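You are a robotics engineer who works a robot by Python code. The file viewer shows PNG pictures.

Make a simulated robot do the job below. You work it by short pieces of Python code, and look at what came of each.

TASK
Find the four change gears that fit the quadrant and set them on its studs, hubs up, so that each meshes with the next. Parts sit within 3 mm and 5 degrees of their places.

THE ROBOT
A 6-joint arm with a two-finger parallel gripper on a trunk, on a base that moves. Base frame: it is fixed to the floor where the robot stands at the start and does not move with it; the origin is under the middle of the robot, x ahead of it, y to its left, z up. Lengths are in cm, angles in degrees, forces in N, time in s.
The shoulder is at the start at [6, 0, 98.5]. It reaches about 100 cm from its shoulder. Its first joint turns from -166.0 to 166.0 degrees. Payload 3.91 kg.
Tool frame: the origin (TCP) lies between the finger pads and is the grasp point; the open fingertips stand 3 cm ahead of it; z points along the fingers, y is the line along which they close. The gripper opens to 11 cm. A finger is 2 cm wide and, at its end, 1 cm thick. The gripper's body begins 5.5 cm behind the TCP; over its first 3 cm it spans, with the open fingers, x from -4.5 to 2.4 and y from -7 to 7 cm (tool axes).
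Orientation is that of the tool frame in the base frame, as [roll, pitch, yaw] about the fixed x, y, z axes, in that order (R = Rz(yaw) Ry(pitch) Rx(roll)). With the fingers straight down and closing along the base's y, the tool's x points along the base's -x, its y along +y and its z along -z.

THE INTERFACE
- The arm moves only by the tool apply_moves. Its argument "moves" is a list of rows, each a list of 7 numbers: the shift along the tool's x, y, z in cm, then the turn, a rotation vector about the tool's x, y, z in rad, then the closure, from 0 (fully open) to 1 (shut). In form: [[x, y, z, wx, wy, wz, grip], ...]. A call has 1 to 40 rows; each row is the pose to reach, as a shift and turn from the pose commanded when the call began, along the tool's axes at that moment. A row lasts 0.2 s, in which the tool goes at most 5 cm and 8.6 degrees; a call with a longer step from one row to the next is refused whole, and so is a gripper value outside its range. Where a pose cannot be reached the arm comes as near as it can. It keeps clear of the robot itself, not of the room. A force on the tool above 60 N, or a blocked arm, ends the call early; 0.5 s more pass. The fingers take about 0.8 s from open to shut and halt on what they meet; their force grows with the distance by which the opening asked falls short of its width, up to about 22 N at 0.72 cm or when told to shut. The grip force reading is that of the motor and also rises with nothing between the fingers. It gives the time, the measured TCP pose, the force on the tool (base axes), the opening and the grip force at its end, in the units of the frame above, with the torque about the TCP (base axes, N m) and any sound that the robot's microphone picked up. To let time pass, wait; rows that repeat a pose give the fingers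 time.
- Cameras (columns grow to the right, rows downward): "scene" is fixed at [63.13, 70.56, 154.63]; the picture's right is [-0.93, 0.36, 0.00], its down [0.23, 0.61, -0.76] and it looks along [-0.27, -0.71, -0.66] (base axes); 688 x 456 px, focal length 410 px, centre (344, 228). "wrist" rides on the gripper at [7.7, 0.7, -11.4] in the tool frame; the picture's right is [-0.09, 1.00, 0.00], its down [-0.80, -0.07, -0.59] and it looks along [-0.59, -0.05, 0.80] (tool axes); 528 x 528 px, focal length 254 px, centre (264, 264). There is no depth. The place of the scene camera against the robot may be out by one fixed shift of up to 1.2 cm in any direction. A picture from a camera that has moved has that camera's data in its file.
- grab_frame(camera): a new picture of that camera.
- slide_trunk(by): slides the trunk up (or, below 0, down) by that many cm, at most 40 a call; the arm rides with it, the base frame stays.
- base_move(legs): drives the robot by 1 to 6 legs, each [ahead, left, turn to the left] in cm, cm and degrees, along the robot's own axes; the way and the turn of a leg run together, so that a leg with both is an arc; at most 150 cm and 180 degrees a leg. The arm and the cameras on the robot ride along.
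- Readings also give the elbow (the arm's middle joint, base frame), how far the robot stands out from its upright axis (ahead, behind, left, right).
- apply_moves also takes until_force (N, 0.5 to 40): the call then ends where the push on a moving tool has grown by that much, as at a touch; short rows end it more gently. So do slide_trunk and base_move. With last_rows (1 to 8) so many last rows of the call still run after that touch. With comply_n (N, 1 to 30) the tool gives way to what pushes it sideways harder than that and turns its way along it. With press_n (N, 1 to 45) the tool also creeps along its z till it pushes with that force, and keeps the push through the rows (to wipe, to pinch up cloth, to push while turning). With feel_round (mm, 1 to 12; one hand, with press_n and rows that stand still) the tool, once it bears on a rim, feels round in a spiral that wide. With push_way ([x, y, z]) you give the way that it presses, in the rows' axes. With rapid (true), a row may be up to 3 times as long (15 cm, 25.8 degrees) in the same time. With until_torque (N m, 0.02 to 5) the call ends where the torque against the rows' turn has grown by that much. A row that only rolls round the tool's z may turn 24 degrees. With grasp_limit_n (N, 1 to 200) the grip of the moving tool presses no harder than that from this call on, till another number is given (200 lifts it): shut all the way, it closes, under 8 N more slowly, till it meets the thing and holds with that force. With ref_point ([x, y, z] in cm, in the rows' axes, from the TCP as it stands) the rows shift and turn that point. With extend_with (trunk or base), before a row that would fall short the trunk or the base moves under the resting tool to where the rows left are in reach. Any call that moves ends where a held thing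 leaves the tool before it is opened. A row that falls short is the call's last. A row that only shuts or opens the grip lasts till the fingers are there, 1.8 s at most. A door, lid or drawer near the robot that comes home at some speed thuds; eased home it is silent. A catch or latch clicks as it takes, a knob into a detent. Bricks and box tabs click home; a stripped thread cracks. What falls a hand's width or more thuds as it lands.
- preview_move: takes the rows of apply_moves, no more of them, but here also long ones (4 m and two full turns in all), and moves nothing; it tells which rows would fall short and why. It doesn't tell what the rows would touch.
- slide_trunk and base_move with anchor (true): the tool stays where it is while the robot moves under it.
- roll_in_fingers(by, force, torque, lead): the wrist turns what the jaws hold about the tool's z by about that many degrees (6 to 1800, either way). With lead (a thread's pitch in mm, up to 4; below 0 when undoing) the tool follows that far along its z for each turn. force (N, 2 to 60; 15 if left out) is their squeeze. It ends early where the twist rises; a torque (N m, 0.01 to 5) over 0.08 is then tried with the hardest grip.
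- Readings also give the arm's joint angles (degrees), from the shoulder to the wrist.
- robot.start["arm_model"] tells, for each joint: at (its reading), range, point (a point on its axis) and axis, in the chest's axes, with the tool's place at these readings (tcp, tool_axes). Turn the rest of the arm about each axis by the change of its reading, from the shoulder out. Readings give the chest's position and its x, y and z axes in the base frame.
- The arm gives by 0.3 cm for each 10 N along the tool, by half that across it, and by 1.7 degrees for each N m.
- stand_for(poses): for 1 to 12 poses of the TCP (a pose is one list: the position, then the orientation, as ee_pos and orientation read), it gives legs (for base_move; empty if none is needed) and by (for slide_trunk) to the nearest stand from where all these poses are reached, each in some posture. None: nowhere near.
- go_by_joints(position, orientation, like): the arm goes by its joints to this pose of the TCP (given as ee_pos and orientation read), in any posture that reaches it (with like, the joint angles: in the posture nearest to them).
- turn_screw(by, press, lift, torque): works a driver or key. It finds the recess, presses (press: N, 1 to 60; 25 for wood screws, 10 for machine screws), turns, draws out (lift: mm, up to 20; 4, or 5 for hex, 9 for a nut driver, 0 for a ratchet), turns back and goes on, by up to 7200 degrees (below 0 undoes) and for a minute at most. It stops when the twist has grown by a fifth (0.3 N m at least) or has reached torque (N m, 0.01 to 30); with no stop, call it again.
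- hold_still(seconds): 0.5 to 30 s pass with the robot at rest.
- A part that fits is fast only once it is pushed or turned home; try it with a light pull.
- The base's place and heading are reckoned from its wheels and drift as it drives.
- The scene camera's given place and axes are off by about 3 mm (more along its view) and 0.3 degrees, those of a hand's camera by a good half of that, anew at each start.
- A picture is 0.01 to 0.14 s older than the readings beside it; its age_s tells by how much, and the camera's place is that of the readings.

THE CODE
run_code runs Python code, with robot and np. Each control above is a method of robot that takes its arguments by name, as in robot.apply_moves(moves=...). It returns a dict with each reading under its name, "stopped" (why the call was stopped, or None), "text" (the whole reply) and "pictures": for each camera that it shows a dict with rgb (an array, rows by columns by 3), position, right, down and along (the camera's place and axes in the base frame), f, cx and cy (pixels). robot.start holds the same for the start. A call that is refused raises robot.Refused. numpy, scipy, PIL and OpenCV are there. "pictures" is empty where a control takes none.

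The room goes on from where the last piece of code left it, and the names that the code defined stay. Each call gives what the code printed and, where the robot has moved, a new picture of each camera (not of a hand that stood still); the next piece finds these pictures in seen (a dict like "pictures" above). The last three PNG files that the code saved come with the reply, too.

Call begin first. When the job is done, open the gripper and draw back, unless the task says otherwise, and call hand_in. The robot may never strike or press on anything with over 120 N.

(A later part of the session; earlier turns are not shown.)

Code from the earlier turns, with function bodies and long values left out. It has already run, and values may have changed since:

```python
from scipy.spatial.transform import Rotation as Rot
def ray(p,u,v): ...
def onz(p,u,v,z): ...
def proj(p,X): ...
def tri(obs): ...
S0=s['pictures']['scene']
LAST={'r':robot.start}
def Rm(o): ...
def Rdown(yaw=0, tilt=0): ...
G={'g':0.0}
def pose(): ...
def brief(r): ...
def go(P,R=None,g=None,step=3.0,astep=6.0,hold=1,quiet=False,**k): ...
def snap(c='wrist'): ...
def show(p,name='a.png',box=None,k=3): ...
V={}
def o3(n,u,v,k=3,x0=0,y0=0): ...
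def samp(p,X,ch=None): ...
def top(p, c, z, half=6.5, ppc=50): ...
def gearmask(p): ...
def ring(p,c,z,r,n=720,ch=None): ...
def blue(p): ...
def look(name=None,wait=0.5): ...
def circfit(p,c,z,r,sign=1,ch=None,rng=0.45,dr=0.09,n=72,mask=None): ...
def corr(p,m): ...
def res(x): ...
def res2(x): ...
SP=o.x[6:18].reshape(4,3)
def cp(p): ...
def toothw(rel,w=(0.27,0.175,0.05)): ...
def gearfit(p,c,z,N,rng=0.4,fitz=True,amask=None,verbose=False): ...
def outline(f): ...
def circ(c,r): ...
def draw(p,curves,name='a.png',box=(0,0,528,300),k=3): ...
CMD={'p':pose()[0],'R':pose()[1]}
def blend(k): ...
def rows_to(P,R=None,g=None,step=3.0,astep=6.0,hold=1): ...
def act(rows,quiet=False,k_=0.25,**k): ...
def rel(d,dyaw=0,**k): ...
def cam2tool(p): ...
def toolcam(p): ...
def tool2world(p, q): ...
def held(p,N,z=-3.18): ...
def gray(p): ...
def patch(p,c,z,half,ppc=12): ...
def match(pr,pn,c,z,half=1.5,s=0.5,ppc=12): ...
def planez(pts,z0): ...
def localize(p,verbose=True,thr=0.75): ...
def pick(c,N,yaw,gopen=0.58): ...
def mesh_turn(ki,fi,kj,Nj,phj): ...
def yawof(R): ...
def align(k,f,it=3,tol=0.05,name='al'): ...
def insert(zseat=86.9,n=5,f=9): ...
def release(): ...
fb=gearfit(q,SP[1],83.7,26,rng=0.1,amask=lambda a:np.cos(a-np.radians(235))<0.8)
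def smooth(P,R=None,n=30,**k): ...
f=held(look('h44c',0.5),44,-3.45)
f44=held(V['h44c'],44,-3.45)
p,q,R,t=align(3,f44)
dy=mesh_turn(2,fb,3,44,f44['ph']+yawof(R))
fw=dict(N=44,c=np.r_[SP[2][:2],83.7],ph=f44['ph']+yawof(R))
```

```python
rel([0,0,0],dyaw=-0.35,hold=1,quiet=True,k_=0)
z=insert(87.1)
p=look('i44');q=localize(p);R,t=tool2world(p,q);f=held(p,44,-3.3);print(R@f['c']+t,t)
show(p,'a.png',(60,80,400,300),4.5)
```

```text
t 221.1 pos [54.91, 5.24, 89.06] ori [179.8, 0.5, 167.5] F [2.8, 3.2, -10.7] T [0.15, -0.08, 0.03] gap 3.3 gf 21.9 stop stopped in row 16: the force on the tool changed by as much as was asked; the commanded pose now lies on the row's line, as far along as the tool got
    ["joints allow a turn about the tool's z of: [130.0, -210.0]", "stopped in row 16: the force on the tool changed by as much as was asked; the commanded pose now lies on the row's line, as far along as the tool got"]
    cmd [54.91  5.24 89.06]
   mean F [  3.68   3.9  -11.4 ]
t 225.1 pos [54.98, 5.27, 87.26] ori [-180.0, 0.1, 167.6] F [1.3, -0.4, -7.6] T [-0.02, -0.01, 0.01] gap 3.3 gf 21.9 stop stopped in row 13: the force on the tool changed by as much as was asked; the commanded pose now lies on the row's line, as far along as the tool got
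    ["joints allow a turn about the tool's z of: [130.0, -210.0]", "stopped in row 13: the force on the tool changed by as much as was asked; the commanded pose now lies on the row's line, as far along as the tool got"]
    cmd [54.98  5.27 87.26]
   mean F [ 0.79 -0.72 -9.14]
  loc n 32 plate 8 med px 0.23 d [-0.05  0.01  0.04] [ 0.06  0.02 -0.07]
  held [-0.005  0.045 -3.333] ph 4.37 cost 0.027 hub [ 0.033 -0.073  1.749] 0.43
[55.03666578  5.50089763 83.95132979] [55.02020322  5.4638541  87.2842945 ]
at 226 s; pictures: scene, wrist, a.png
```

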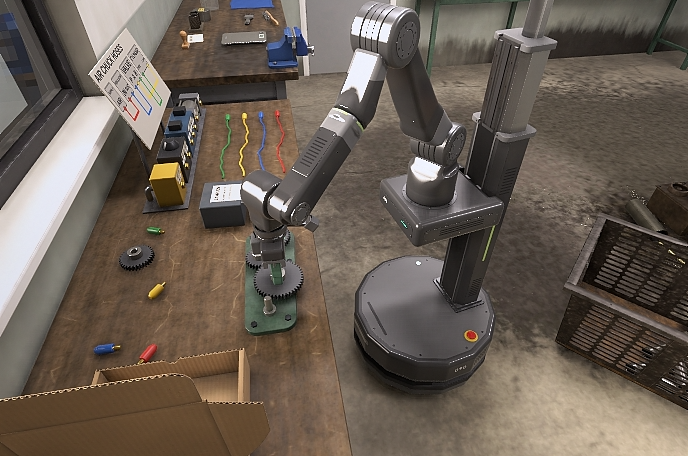

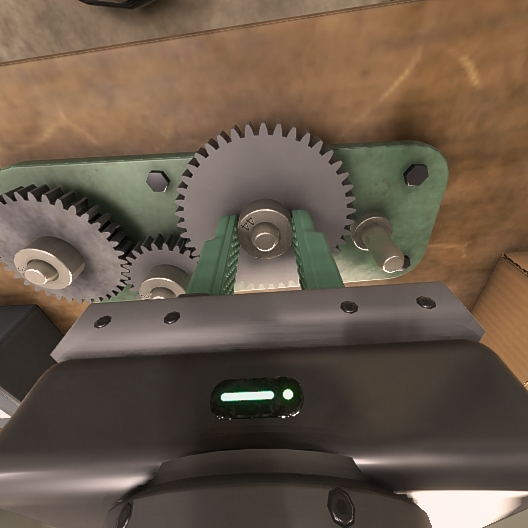

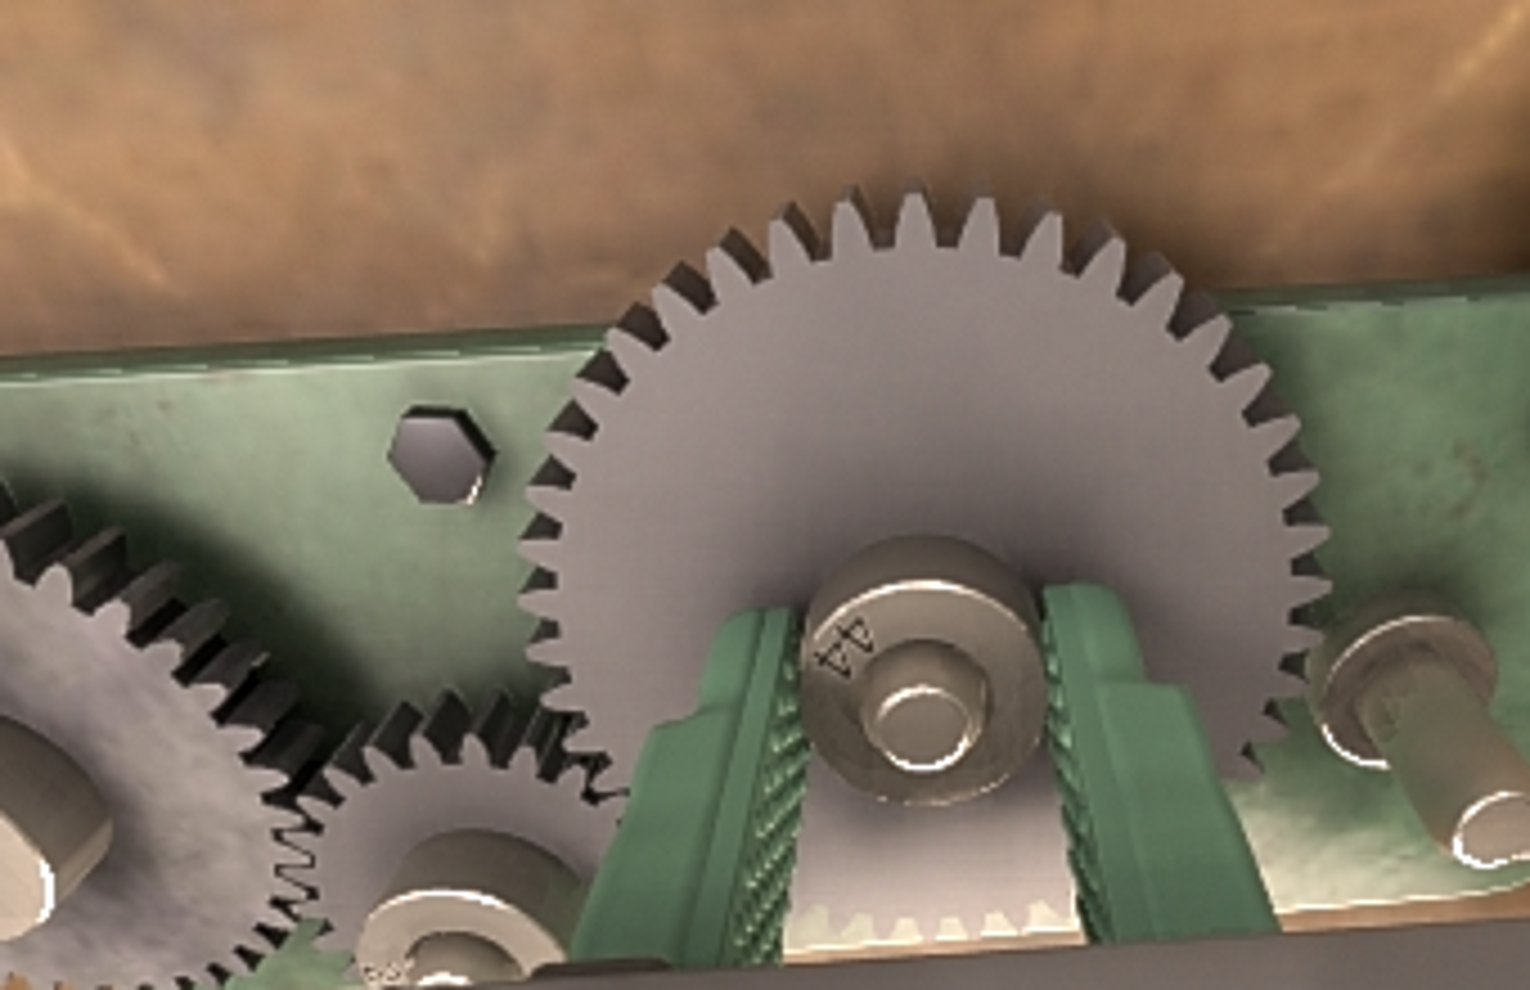

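```python
release()
go([59,4,97],Rdown(-11),g=0.2,hold=1,quiet=True)
p=look('s44');q=localize(p)
fb=gearfit(q,SP[1],83.7,26,rng=0.1,amask=lambda a:(np.cos(a-np.radians(235))<0.8)&(np.cos(a-np.radians(107))<0.8))
fc=gearfit(q,SP[2],83.7,44,rng=0.1,amask=lambda a:np.cos(a-np.radians(287))<0.9)
print(fb,fc,mesh_turn(2,fb,3,44,fc['ph']))
draw(q,[outline(fb),outline(fc)],'b.png',(40,10,420,240),4)
go([52,-20,102],Rdown(-11),hold=0,quiet=True)
go([53,-37,97],Rdown(-11),hold=1,quiet=True);pa=cp(look('a20_0'))
f=gearfit(pa,[51.7,-39],81.37,20,rng=0.5);print(f)
show(pa,'a.png',(180,60,528,300),4)
```

```text
loc n 59 plate 16 med px 0.12 d [-0.04  0.04 -0.07] [-0.04 -0.04  0.1 ]
{'c': array([57.61776441, -2.96934986, 83.70133659]), 'ph': np.float64(3.6124316465410296), 'cost': np.float64(0.04398695930924179), 'N': 26, 'c_at_z': array([57.61807719, -2.96984387])} {'c': array([55.03698192,  5.49829838, 83.92367393]), 'ph': np.float64(0.004123462138218286), 'cost': np.float64(0.043185612608371546), 'N': 44, 'c_at_z': array([55.06646595,  5.49142301])} 0.15795489645076735
{'c': array([ 51.78415007, -39.21757078,  81.41039577]), 'ph': np.float64(12.332852486123695), 'cost': np.float64(0.08449397137638545), 'N': 20, 'c_at_z': array([ 51.79361759, -39.22416418])}
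at 237 s; pictures: scene, wrist, b.png, a.png
```

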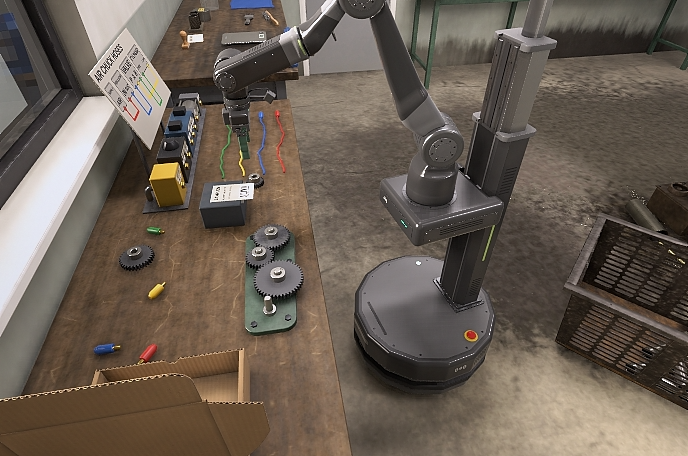

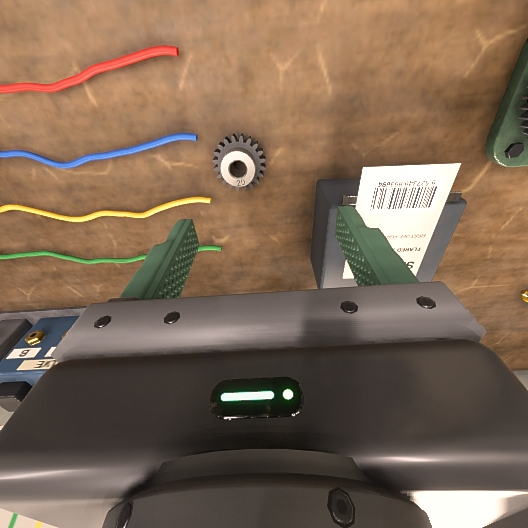

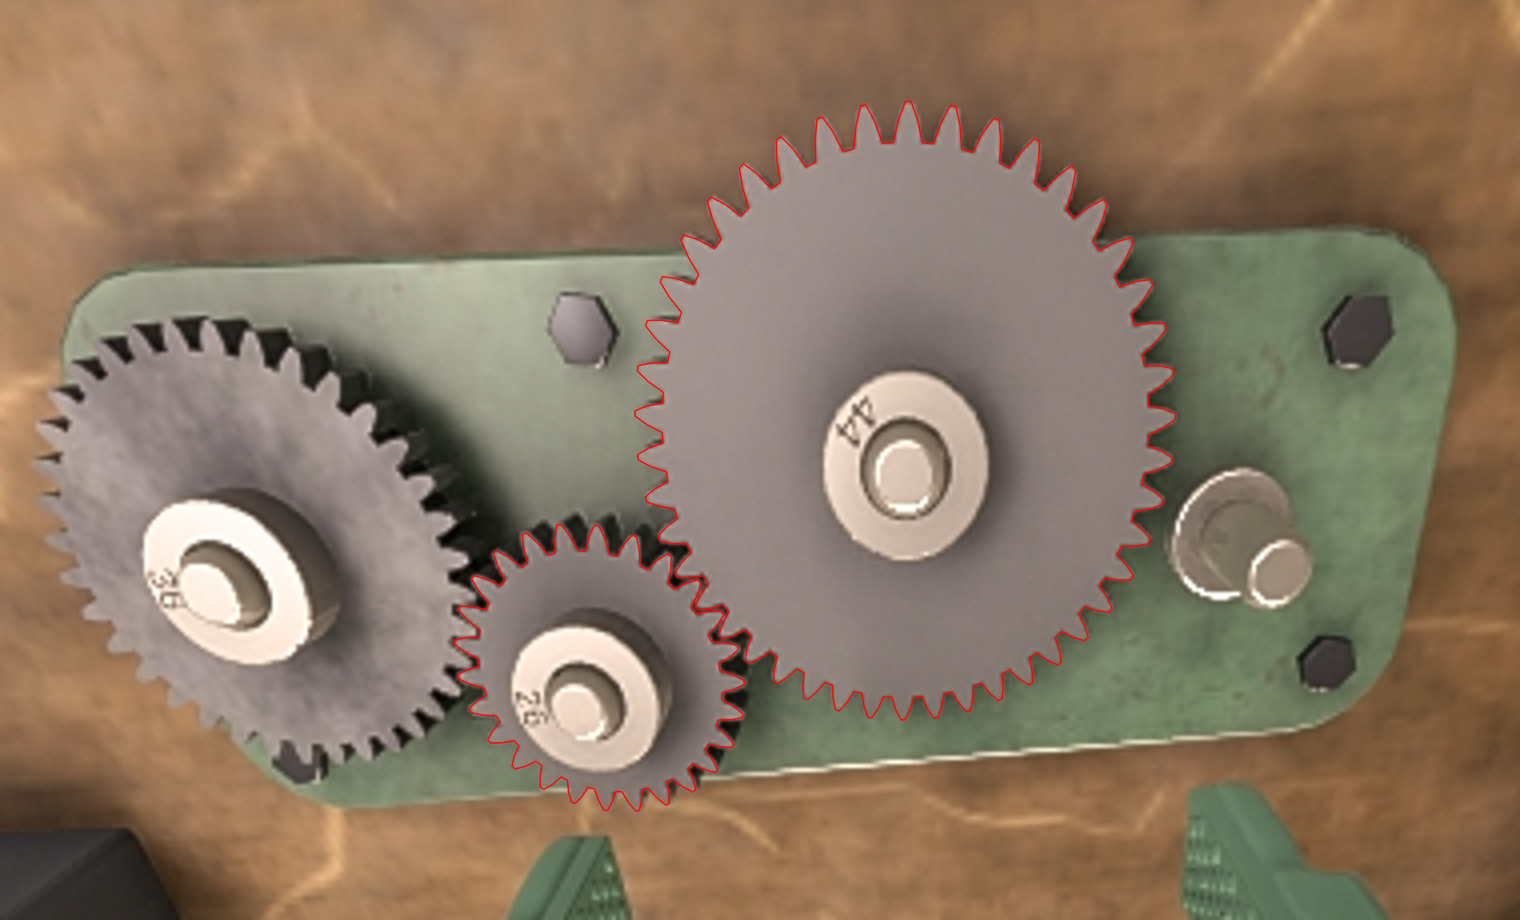

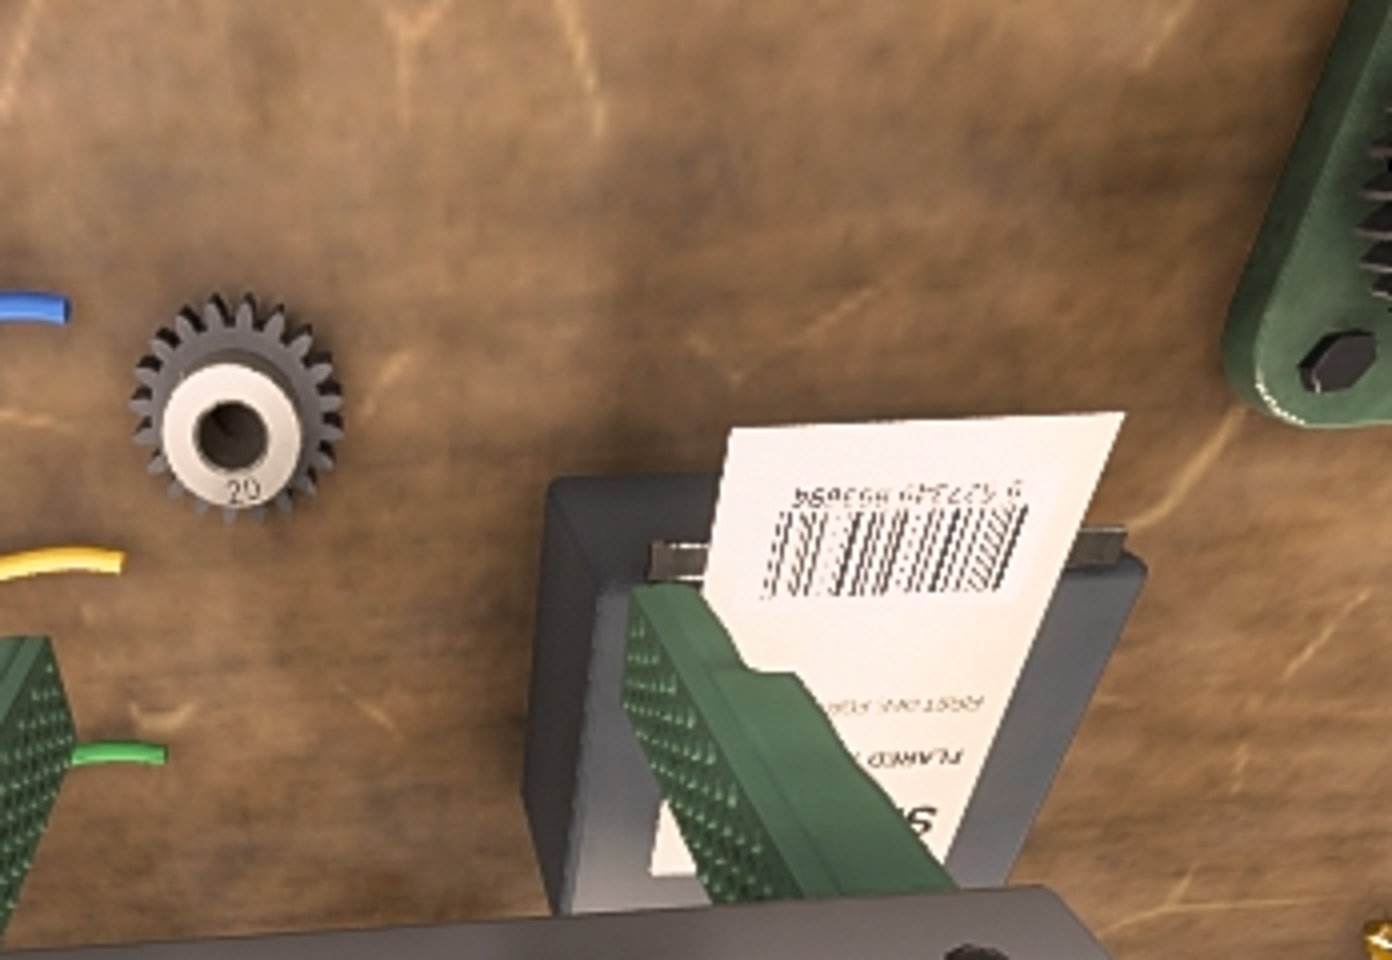

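```python
print('card corner',tri([(pa,180+731/4,60+429/4),o3('card',445,298,4,100,0)]))
print('box top corner',tri([(pa,180+600/4,60+590/4),o3('card',389,465,4,100,0)]))
print('box foot',onz(pa,180+550/4,60+480/4,80.2))
go([51.75,-39.2,92],Rdown(-11),g=0.58,hold=2);pb=cp(look('a20_1'))
f=gearfit(pb,[51.7,-39.1],81.37,20,rng=0.4,amask=lambda a:np.cos(a+.2)<0.3);print(f);h,qq=circfit(pb,f['c'],82.93,1.7);print(h,qq)
```

```text
card corner (array([ 53.2204227 , -28.71748567,  87.3598753 ]), [array([ 0.7, -1.1]), array([-0.4,  1.1])])
box top corner (array([ 56.05195436, -31.58903776,  87.06628045]), [array([ 1.1, -1.5]), array([-0.7,  1.5])])
box foot [ 55.97549749 -31.61302017  80.2       ]
t 238.3 pos [51.85, -39.06, 91.88] ori [179.9, 0.5, 168.9] F [-0.5, -0.4, 0.0] T [-0.01, -0.01, -0.02] gap 4.6 gf 0.1 stop None
    ['mean force: [0.16, -0.13, -0.07]', "joints allow a turn about the tool's z of: [180.0, -160.0]"]
    cmd [ 51.78 -39.17  91.97]
{'c': array([ 51.81105181, -39.18235474,  81.28868501]), 'ph': np.float64(12.039902695920222), 'cost': np.float64(0.020678314966253546), 'N': 20, 'c_at_z': array([ 51.78360362, -39.17393712])}
[ 51.80404136 -39.16815676   1.69761575] 0.8777264805473816
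at 239 s; pictures: scene, wrist
```

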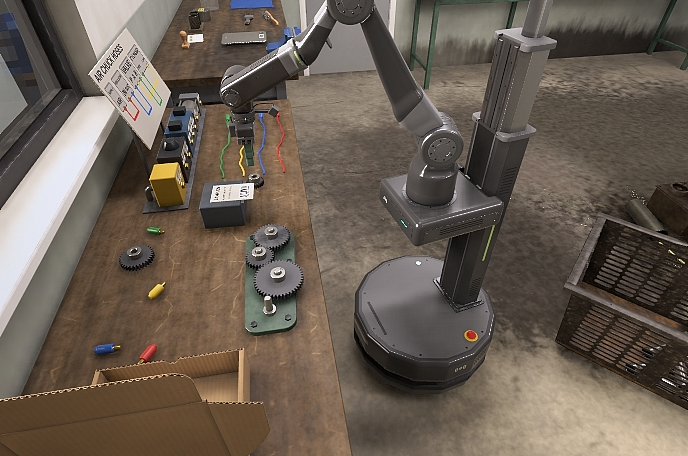

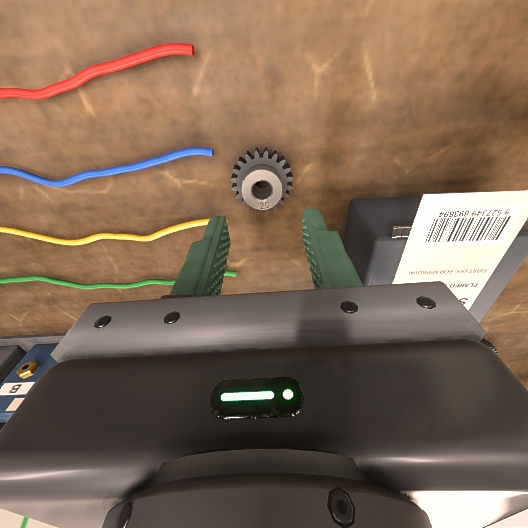

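```python
f20=pick([51.8,-39.17],20,-11,gopen=0.6)
```

```text
pre {'c': array([ 0.05047135,  0.0213755 , -5.26648215]), 'ph': np.float64(5.217064289748544), 'cost': np.float64(0.021594817995199894), 'N': 20, 'c_at_z': array([0.08896556, 0.01824872])} [0.03000914 0.02399647 1.69672658] 0.7763587917612561
t 243.6 pos [51.89, -39.06, 84.44] ori [179.7, 0.1, 169.0] F [0.2, -0.1, 0.2] T [0.01, -0.02, 0.0] gap 4.4 gf 0.0 stop stopped in row 9: the force on the tool changed by as much as was asked; the commanded pose now lies on the row's line, as far along as the tool got
    ["joints allow a turn about the tool's z of: [180.0, -160.0]", "stopped in row 9: the force on the tool changed by as much as was asked; the commanded pose now lies on the row's line, as far along as the tool got"]
    cmd [ 51.89 -39.06  84.44]
t 246.7 pos [52.0, -39.04, 84.47] ori [179.7, 0.0, 169.0] F [0.0, 1.4, 0.0] T [-0.03, 0.0, 0.03] gap 3.32 gf 22.2 stop None
    ['mean force: [0.07, 0.29, -0.04]', "joints allow a turn about the tool's z of: [180.0, -160.0]"]
    cmd [ 51.79 -39.22  84.54]
t 249.6 pos [51.75, -39.31, 94.48] ori [179.6, 0.0, 169.0] F [0.4, -0.4, -2.9] T [0.01, -0.01, 0.0] gap 3.32 gf 22.0 stop None
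    ["joints allow a turn about the tool's z of: [180.0, -160.0]"]
    cmd [ 51.78 -39.25  94.55]
  held [-0.192  0.061 -3.084] ph 6.4 cost 0.037 hub [-0.124  0.026  1.713] 0.43
at 250 s; pictures: scene, wrist, a.png
```

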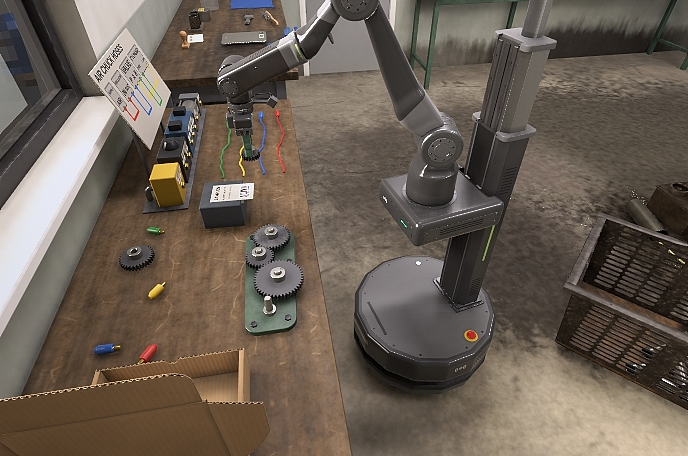

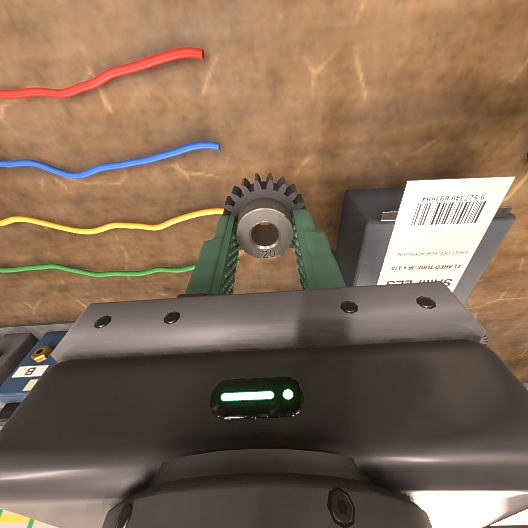

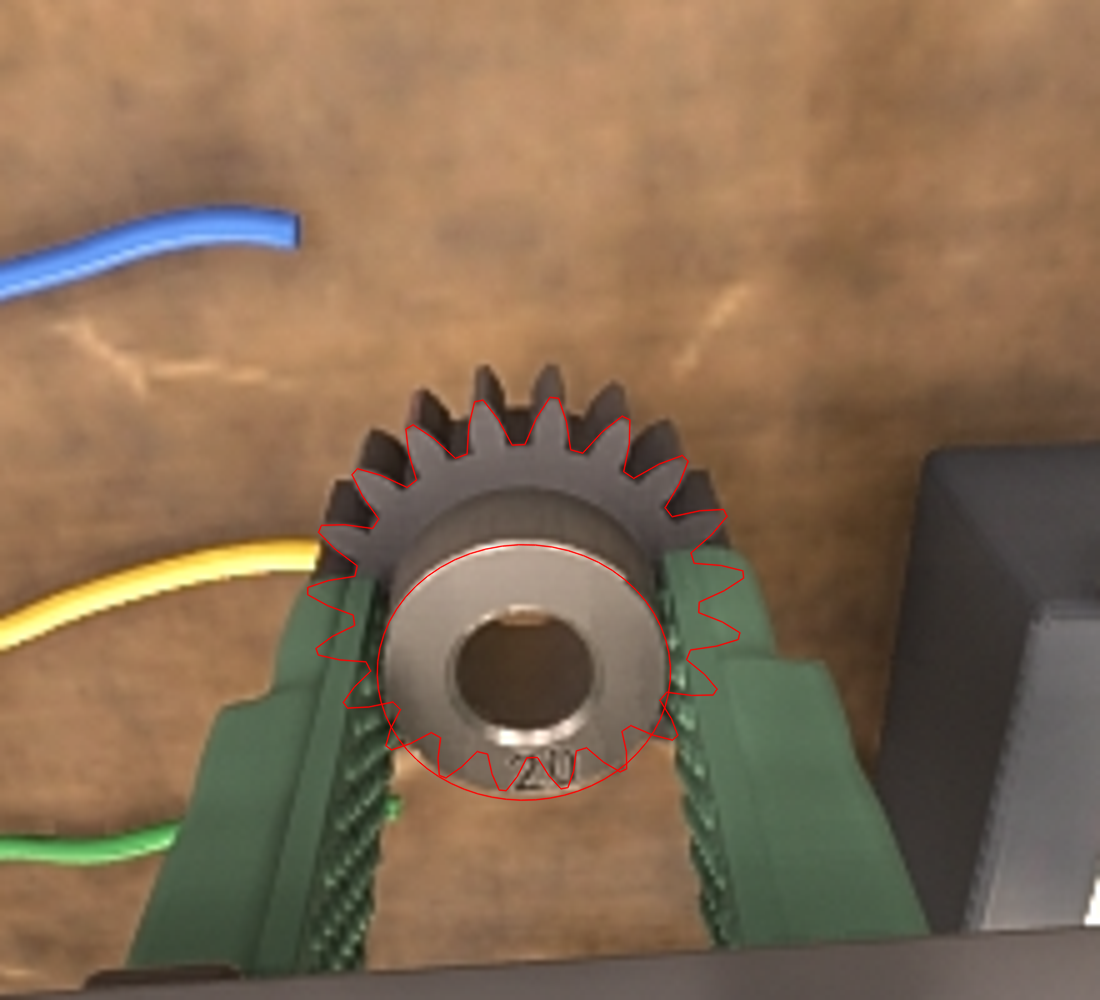

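```python
f20['c']=np.array([-0.165,0.045,-3.12])
smooth([50,-22,98],Rdown(-11),n=10,quiet=True)
smooth([SP[3][0]+1,SP[3][1]+1,95.5],Rdown(-11),n=18,quiet=True)
p=look('n44');f=held(p,20,-3.12);q=localize(p);R,t=tool2world(p,q)
fn=gearfit(q,SP[2],83.75,44,rng=0.1,amask=lambda a:(np.cos(a-np.radians(287))<0.9)&(np.cos(a-np.radians(50))<0.6));print(fn,fc['ph'])
dy=mesh_turn(3,fn,4,20,f20['ph']+yawof(R));print('yaw',yawof(R),'turn',dy)
smooth([SP[3][0]+0.15,SP[3][1]-0.2,91.6],Rot.from_euler('z',dy,degrees=True).as_matrix()@CMD['R'],n=10,k_=0)
p,q,R,t=align(4,f20)
dy=mesh_turn(3,fn,4,20,f20['ph']+yawof(R));print('left to turn',dy)
fw=dict(N=20,c=np.r_[SP[3][:2],83.75],ph=f20['ph']+yawof(R))
draw(q,[outline(fn),outline(fw),circ(SP[2],.6)],'a.png',(40,60,380,280),4.5)
```

```text
held [-0.309  0.112 -2.884] ph 7.48 cost 0.085 hub [-0.215 -0.023  1.752] 0.34
  loc n 48 plate 6 med px 0.07 d [-0.    0.02 -0.04] [0.02 0.05 0.01]
{'c': array([55.0255177 ,  5.48109327, 83.95514172]), 'ph': np.float64(8.096239320570964), 'cost': np.float64(0.0512713699338725), 'N': 44, 'c_at_z': array([55.04781904,  5.38931036])} 0.004123462138218286
yaw -11.052231837213055 turn -7.267178179352368
t 260.1 pos [58.93, 12.45, 91.41] ori [-179.4, 0.2, 161.9] F [1.0, 0.7, -2.8] T [0.02, 0.03, -0.01] gap 3.32 gf 22.3 stop None
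    ["joints allow a turn about the tool's z of: [120.0, -220.0]"]
    cmd [59.09 12.26 91.6 ]
  loc n 21 plate 7 med px 0.2 d [-0.11 -0.04 -0.06] [ 0.04  0.01 -0.01]
  bottom [58.844 12.476 87.199] need [ 0.097 -0.012 -1.04 ] tilt [-0.   0.5] yaw -18.08
  loc n 21 plate 7 med px 0.16 d [-0.03  0.02  0.03] [-0.02 -0.04  0.  ]
  bottom [59.002 12.432 87.198] need [-0.061  0.032 -1.04 ] tilt [0.06 0.47] yaw -18.09
  loc n 21 plate 7 med px 0.2 d [-0.07  0.04 -0.07] [ 0.01 -0.07  0.04]
  bottom [58.917 12.493 87.213] need [ 0.024 -0.029 -1.054] tilt [-0.04  0.49] yaw -18.08
left to turn -0.23803858270703132
at 263 s; pictures: scene, wrist, a.png
```

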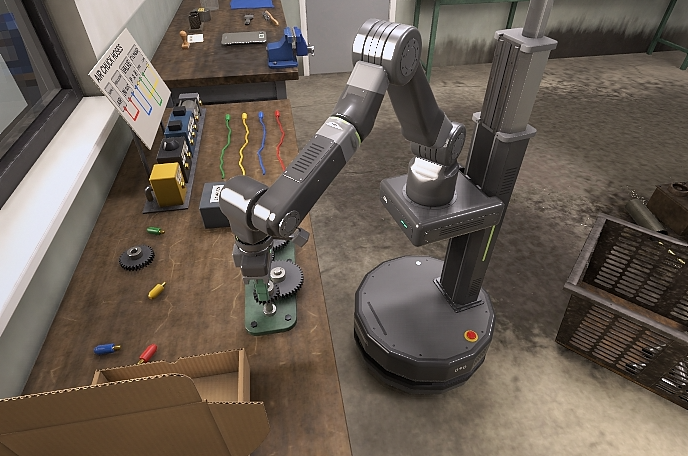

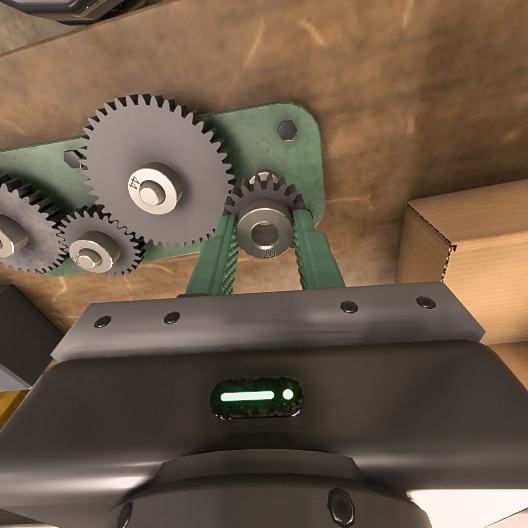

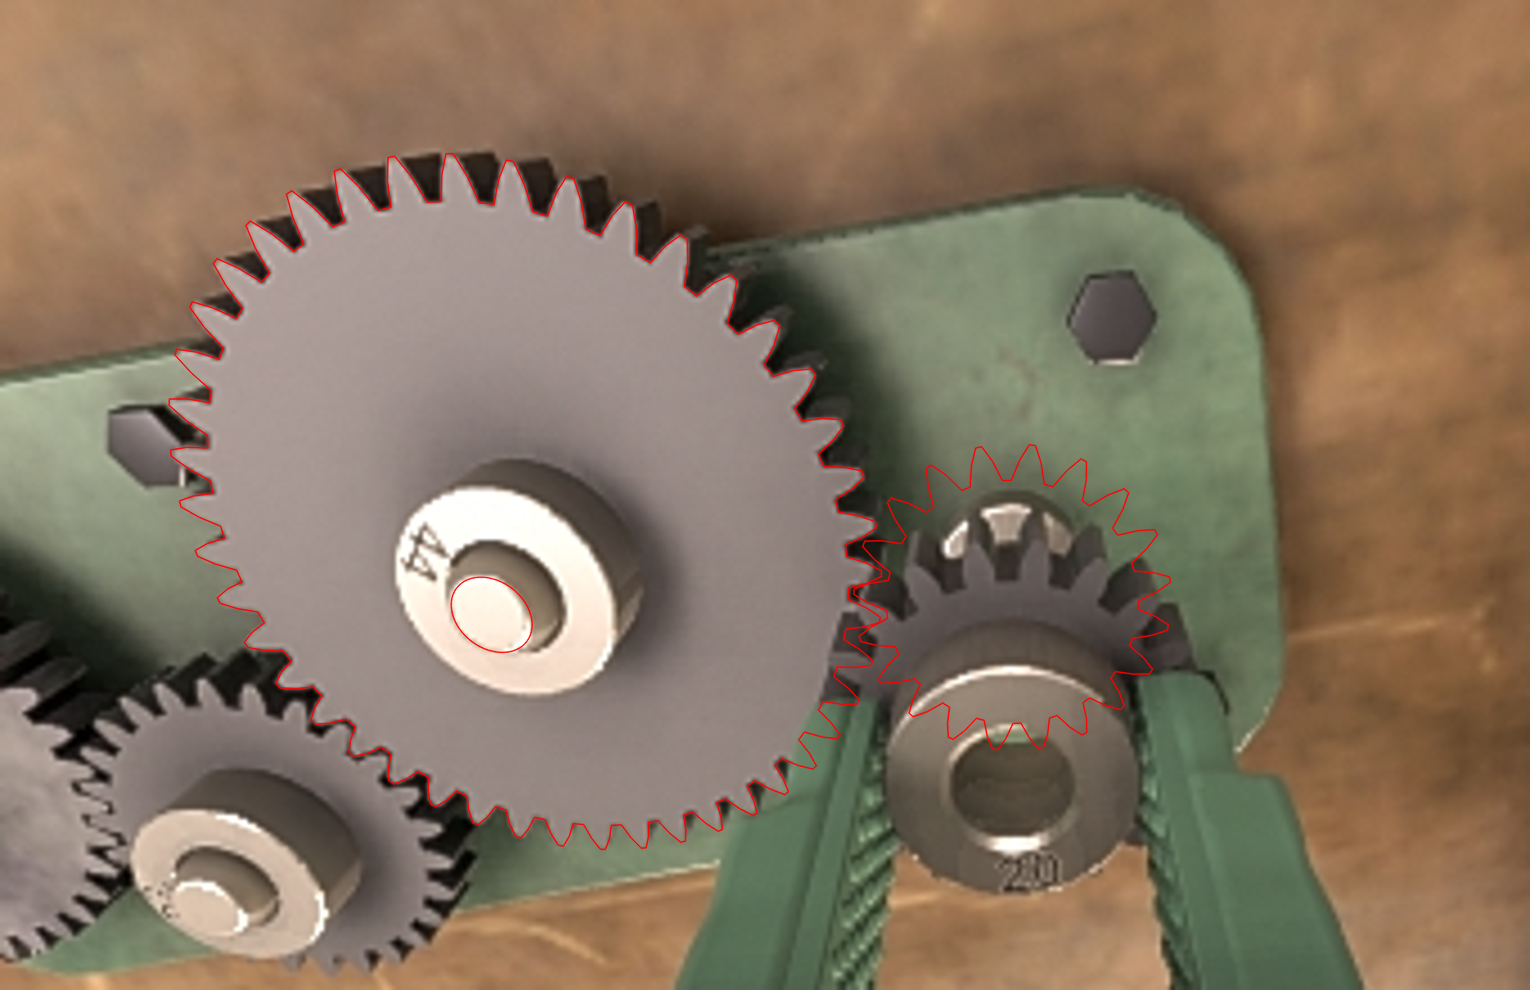

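```python
w=np.cross(R[:,2],[0,-0.002,1]);dR=Rot.from_euler('z',dy,degrees=True).as_matrix()@Rot.from_rotvec(w).as_matrix()
v=R@(f20['c']+[0,0,-1.2]);sh=dR@v-v
go(CMD['p']-np.r_[sh[:2],0],dR@CMD['R'],hold=2,quiet=True,k_=0)
p,q,R,t=align(4,f20,it=2,tol=0.06)
print('left to turn',mesh_turn(3,fn,4,20,f20['ph']+yawof(R)))
z=insert(86.85)
p=look('i20');q=localize(p);R,t=tool2world(p,q);print(R@f20['c']+t,t)
show(p,'a.png',(40,60,380,300),4.5)
```

```text
loc n 19 plate 6 med px 0.22 d [-0.02  0.01 -0.23] [0.01 0.01 0.02]
  bottom [58.962 12.552 87.192] need [-0.02  -0.088 -1.033] tilt [-0.37 -0.32] yaw -18.63
  loc n 22 plate 7 med px 0.14 d [-0.01  0.05 -0.  ] [-0.    0.01  0.01]
  bottom [58.898 12.49  87.205] need [ 0.044 -0.026 -1.047] tilt [-0.33 -0.35] yaw -18.62
left to turn 0.3029009231976943
t 271.1 pos [59.02, 12.31, 86.84] ori [179.6, 0.3, 161.4] F [-0.5, 0.5, -2.5] T [0.0, -0.02, 0.01] gap 3.32 gf 22.2 stop stopped in row 26: the force on the tool changed by as much as was asked; the commanded pose now lies on the row's line, as far along as the tool got
    ["joints allow a turn about the tool's z of: [120.0, -220.0]", "stopped in row 26: the force on the tool changed by as much as was asked; the commanded pose now lies on the row's line, as far along as the tool got"]
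    cmd [59.02 12.31 86.84]
   mean F [ 0.26 -0.44 -2.94]
  loc n 15 plate 6 med px 0.22 d [-0.06  0.03 -0.06] [-0.04 -0.   -0.03]
[58.94197769 12.47760404 83.83400763] [59.05886765 12.36748966 86.95478527]
at 272 s; pictures: scene, wrist, a.png
```

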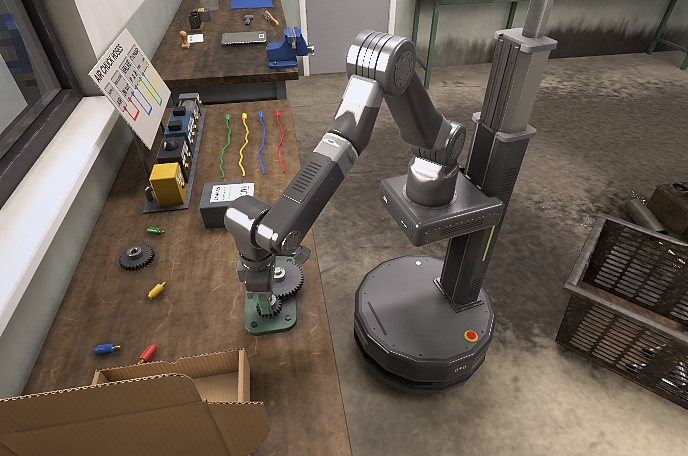

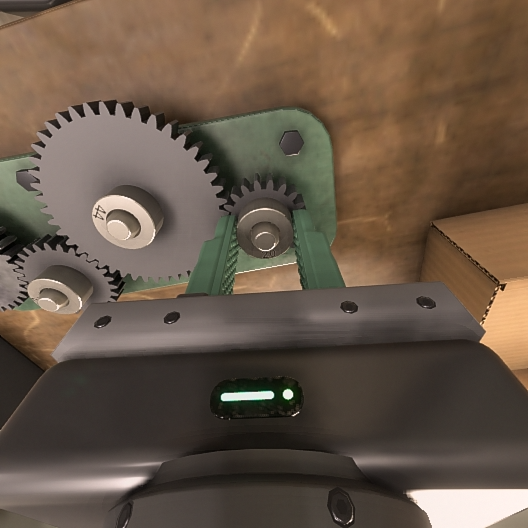

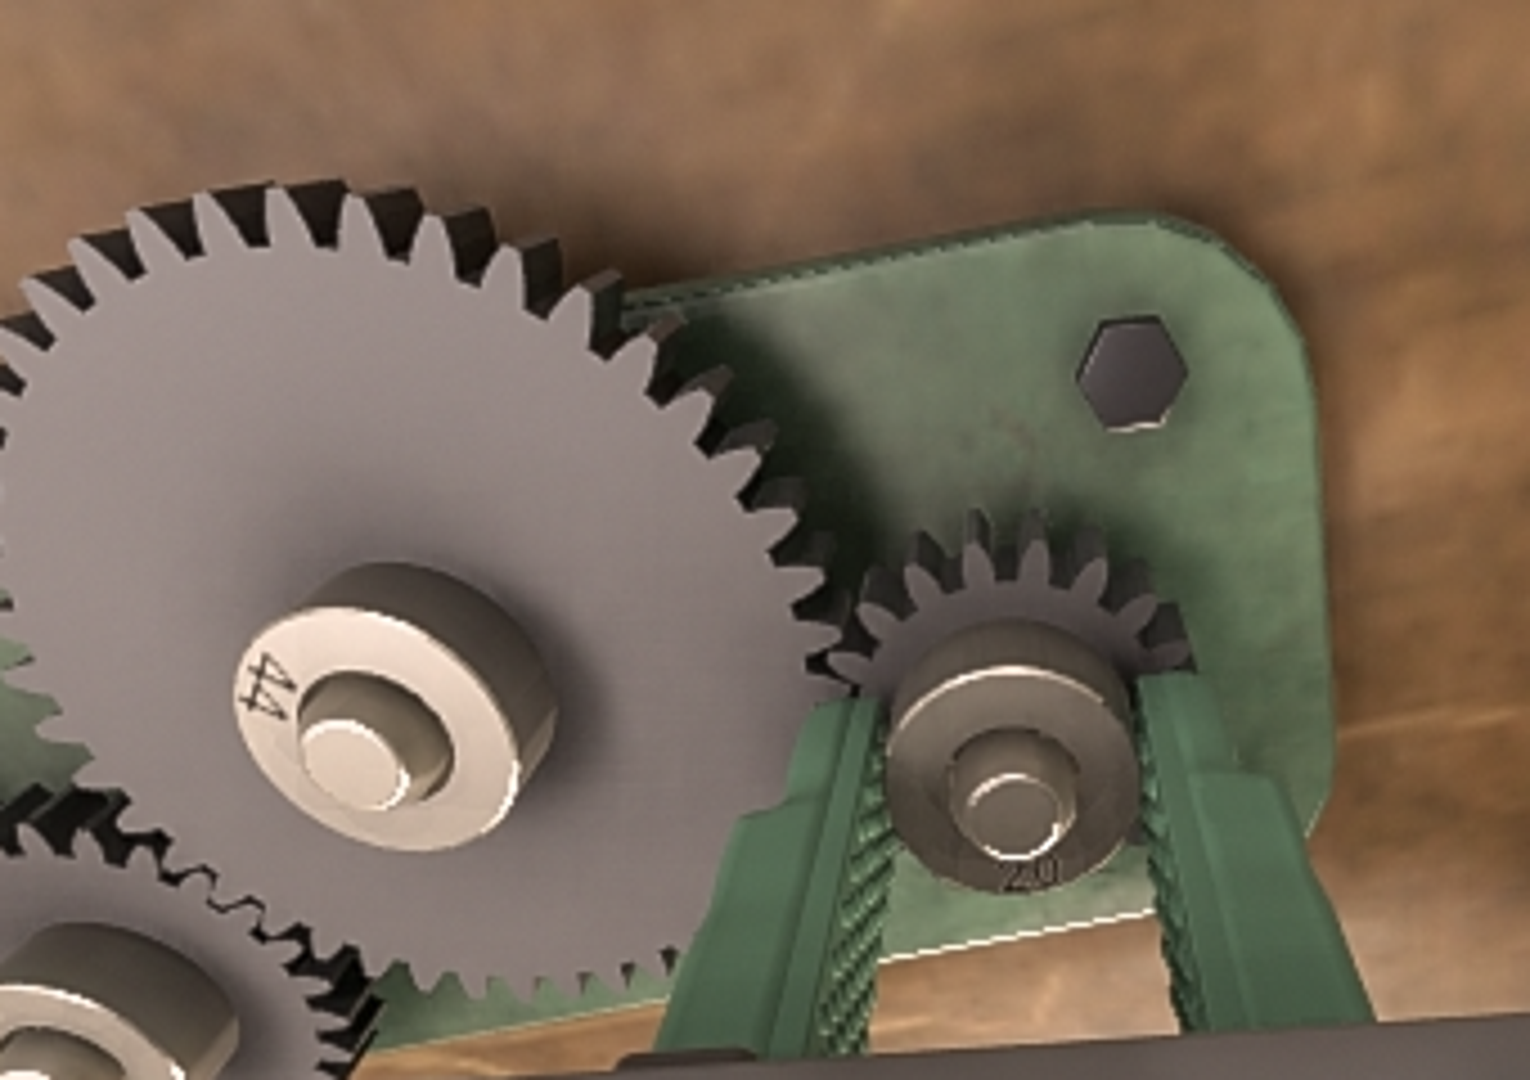

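```python
rows=[[0,0,0,0,0,float(-np.radians(2*i)),1.0] for i in range(1,7)];rows.append(rows[-1])
r=act(rows,k_=0,ref_point=[0.165,0.045,0],until_torque=0.5)
release()
blend(1.0)
FV=[]
for i,(P,yw) in enumerate([([59,8,97],-11),([59,-5,97],-11),([55,1,96],-11),([58,3,98],40),([58,0,98],-65)]):
    go(P,Rdown(yw),g=0.0,hold=1,quiet=True);FV.append(localize(look('f%d'%i)))
NN=[36,26,44,20]
for k in range(4):
    ob=[];zs=[];ph=[]
    for q in FV:
        uv=proj(q,[*SP[k][:2],85.3])
        if uv[1]<25 or (uv[1]>205 and abs(abs(uv[0]-265)-110)<50): continue
        h,qq=circfit(q,SP[k],85.3,1.7,rng=0.2)
        if qq>0.6: ob.append((q,*proj(q,[h[0],h[1],85.3])))
    X,e=tri(ob);print(NN[k],'hub top',X.round(2),'off stud',(X-SP[k])[:2].round(2),len(ob),np.abs(e).max())
q=FV[2];FF=[]
for k in range(4):
    ds=[np.arctan2(*(SP[j]-SP[k])[1::-1]) for j in (k-1,k+1) if 0<=j<4]
    f=gearfit(q,SP[k],83.75,NN[k],rng=0.1,amask=lambda a:np.all([np.cos(a-d)<0.85 for d in ds],0));FF.append(f);print(f)
print([round(mesh_turn(k+1,FF[k],k+2,NN[k+1],FF[k+1]['ph']),2) for k in range(3)])
show(FV[2],'a.png',(60,60,460,280),4)
```

```text
t 273.6 pos [59.02, 12.35, 86.89] ori [179.6, 0.2, 173.5] F [4.0, 1.6, -2.4] T [-0.02, -0.03, -0.14] gap 3.32 gf 22.0 stop None
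    ["joints allow a turn about the tool's z of: [130.0, -210.0]"]
    cmd [59.11 12.16 86.84]
  loc n 52 plate 10 med px 0.15 d [ 0.03  0.03 -0.12] [ 0.06 -0.06  0.03]
  loc n 54 plate 4 med px 0.08 d [ 0.05 -0.04 -0.12] [-0.02 -0.05  0.12]
  loc n 69 plate 11 med px 0.16 d [-0.09  0.02 -0.04] [-0.09 -0.01  0.03]
  loc n 77 plate 10 med px 0.07 d [-0.03  0.01  0.09] [ 0.01 -0.01 -0.09]
  loc n 43 plate 2 med px 0.07 d [ 0.03 -0.04  0.01] [ 0.06  0.04 -0.11]
36 hub top [53.14 -9.22 85.5 ] off stud [ 0.02 -0.02] 3 0.1
26 hub top [57.55 -2.89 85.52] off stud [-0.03 -0.  ] 5 0.1
44 hub top [55.07  5.46 85.45] off stud [ 0.02 -0.02] 5 0.2
20 hub top [58.92 12.46 85.49] off stud [-0.02 -0.  ] 3 0.1
{'c': array([53.20487998, -9.36677108, 83.66797307]), 'ph': np.float64(3.769177429615298), 'cost': np.float64(0.06681823677705875), 'N': 36, 'c_at_z': array([53.18636862, -9.32429216])}
{'c': array([57.66630633, -2.96709328, 83.65002661]), 'ph': np.float64(9.540781373420785), 'cost': np.float64(0.03410577065051853), 'N': 26, 'c_at_z': array([57.62502397, -2.94223814])}
{'c': array([55.07733722,  5.46228873, 83.92101763]), 'ph': np.float64(4.002112115762017), 'cost': np.float64(0.02651404515107193), 'N': 44, 'c_at_z': array([55.12995435,  5.48054061])}
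{'c': array([58.6641638 , 12.29770159, 84.44382327]), 'ph': np.float64(17.316623520747573), 'cost': np.float64(0.1071293598893593), 'N': 20, 'c_at_z': array([58.99063995, 12.57954655])}
[np.float64(-1.84), np.float64(0.84), np.float64(-2.22)]
at 291 s; pictures: scene, wrist, a.png
```

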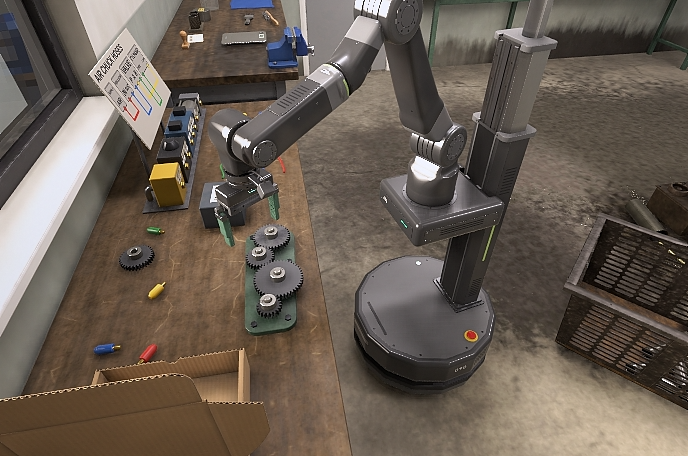

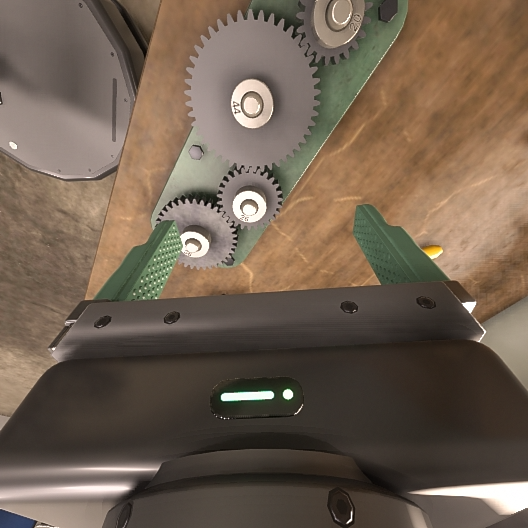

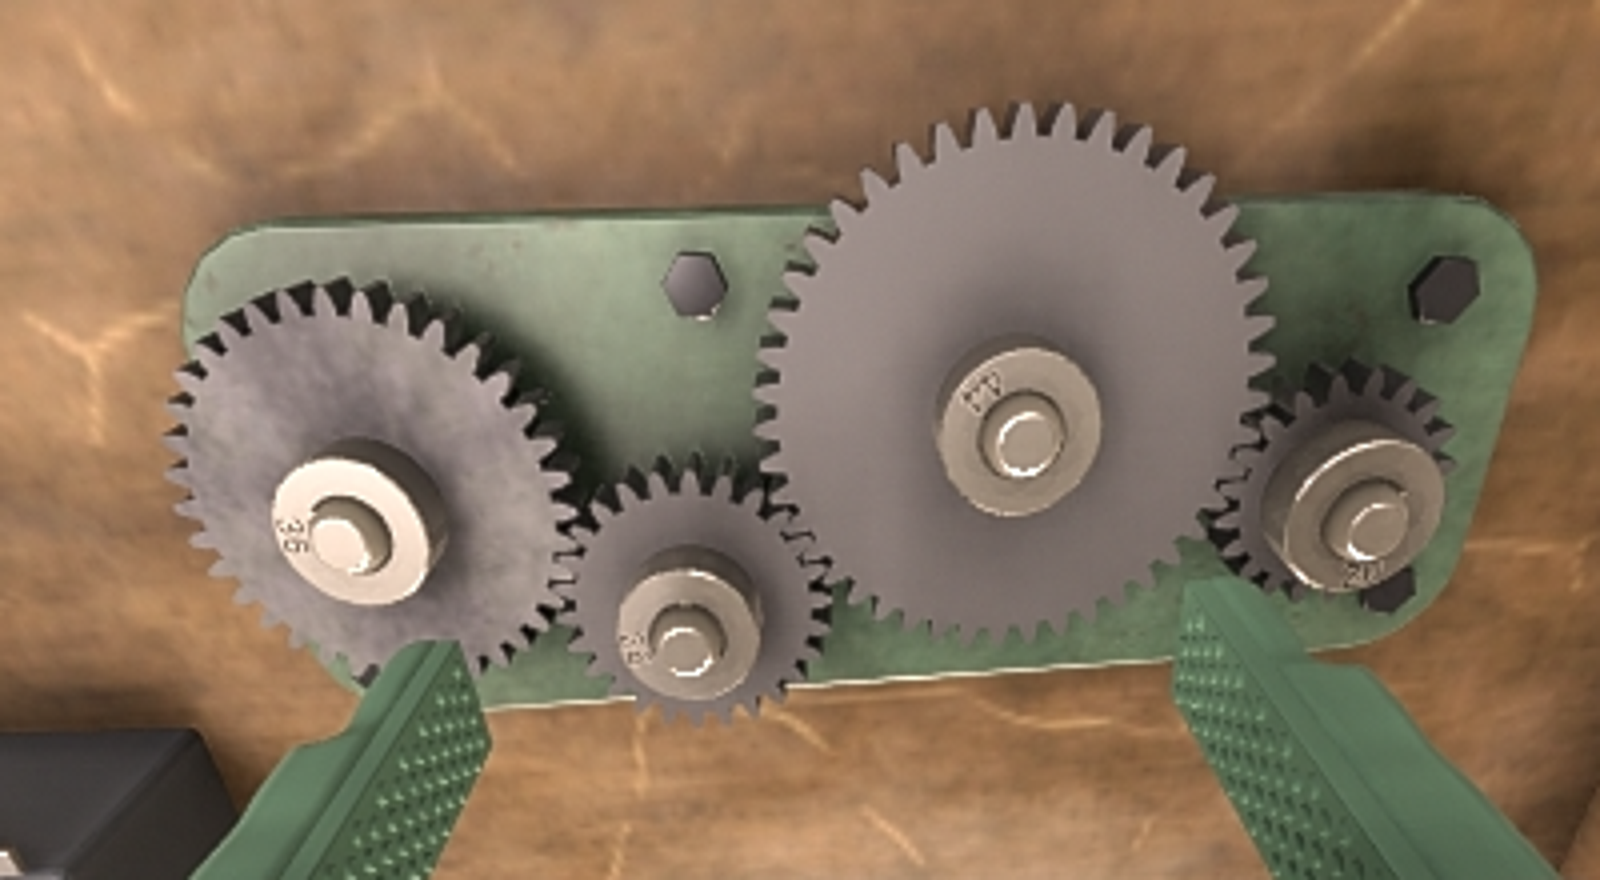

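```python
go([54,0,108],Rdown(-11),g=0.0,hold=1,quiet=True)
go([40,-12,116],Rdown(-11),hold=1)
robot.hold_still(seconds=2)
sc=snap('scene')
A=np.hstack([S0['rgb'][90:456,60:360],sc['rgb'][90:456,60:360]]);show(A,'a.png',None,2.7)
```

```text
t 295.8 pos [39.78, -11.97, 115.77] ori [-179.9, 0.0, 169.2] F [-0.7, 0.2, 0.4] T [0.0, -0.03, -0.02] gap 10.99 gf 0.0 stop None
    ["joints allow a turn about the tool's z of: [140.0, -190.0]"]
    cmd [ 39.94 -11.99 115.94]
at 298 s; pictures: scene, wrist, a.png
```

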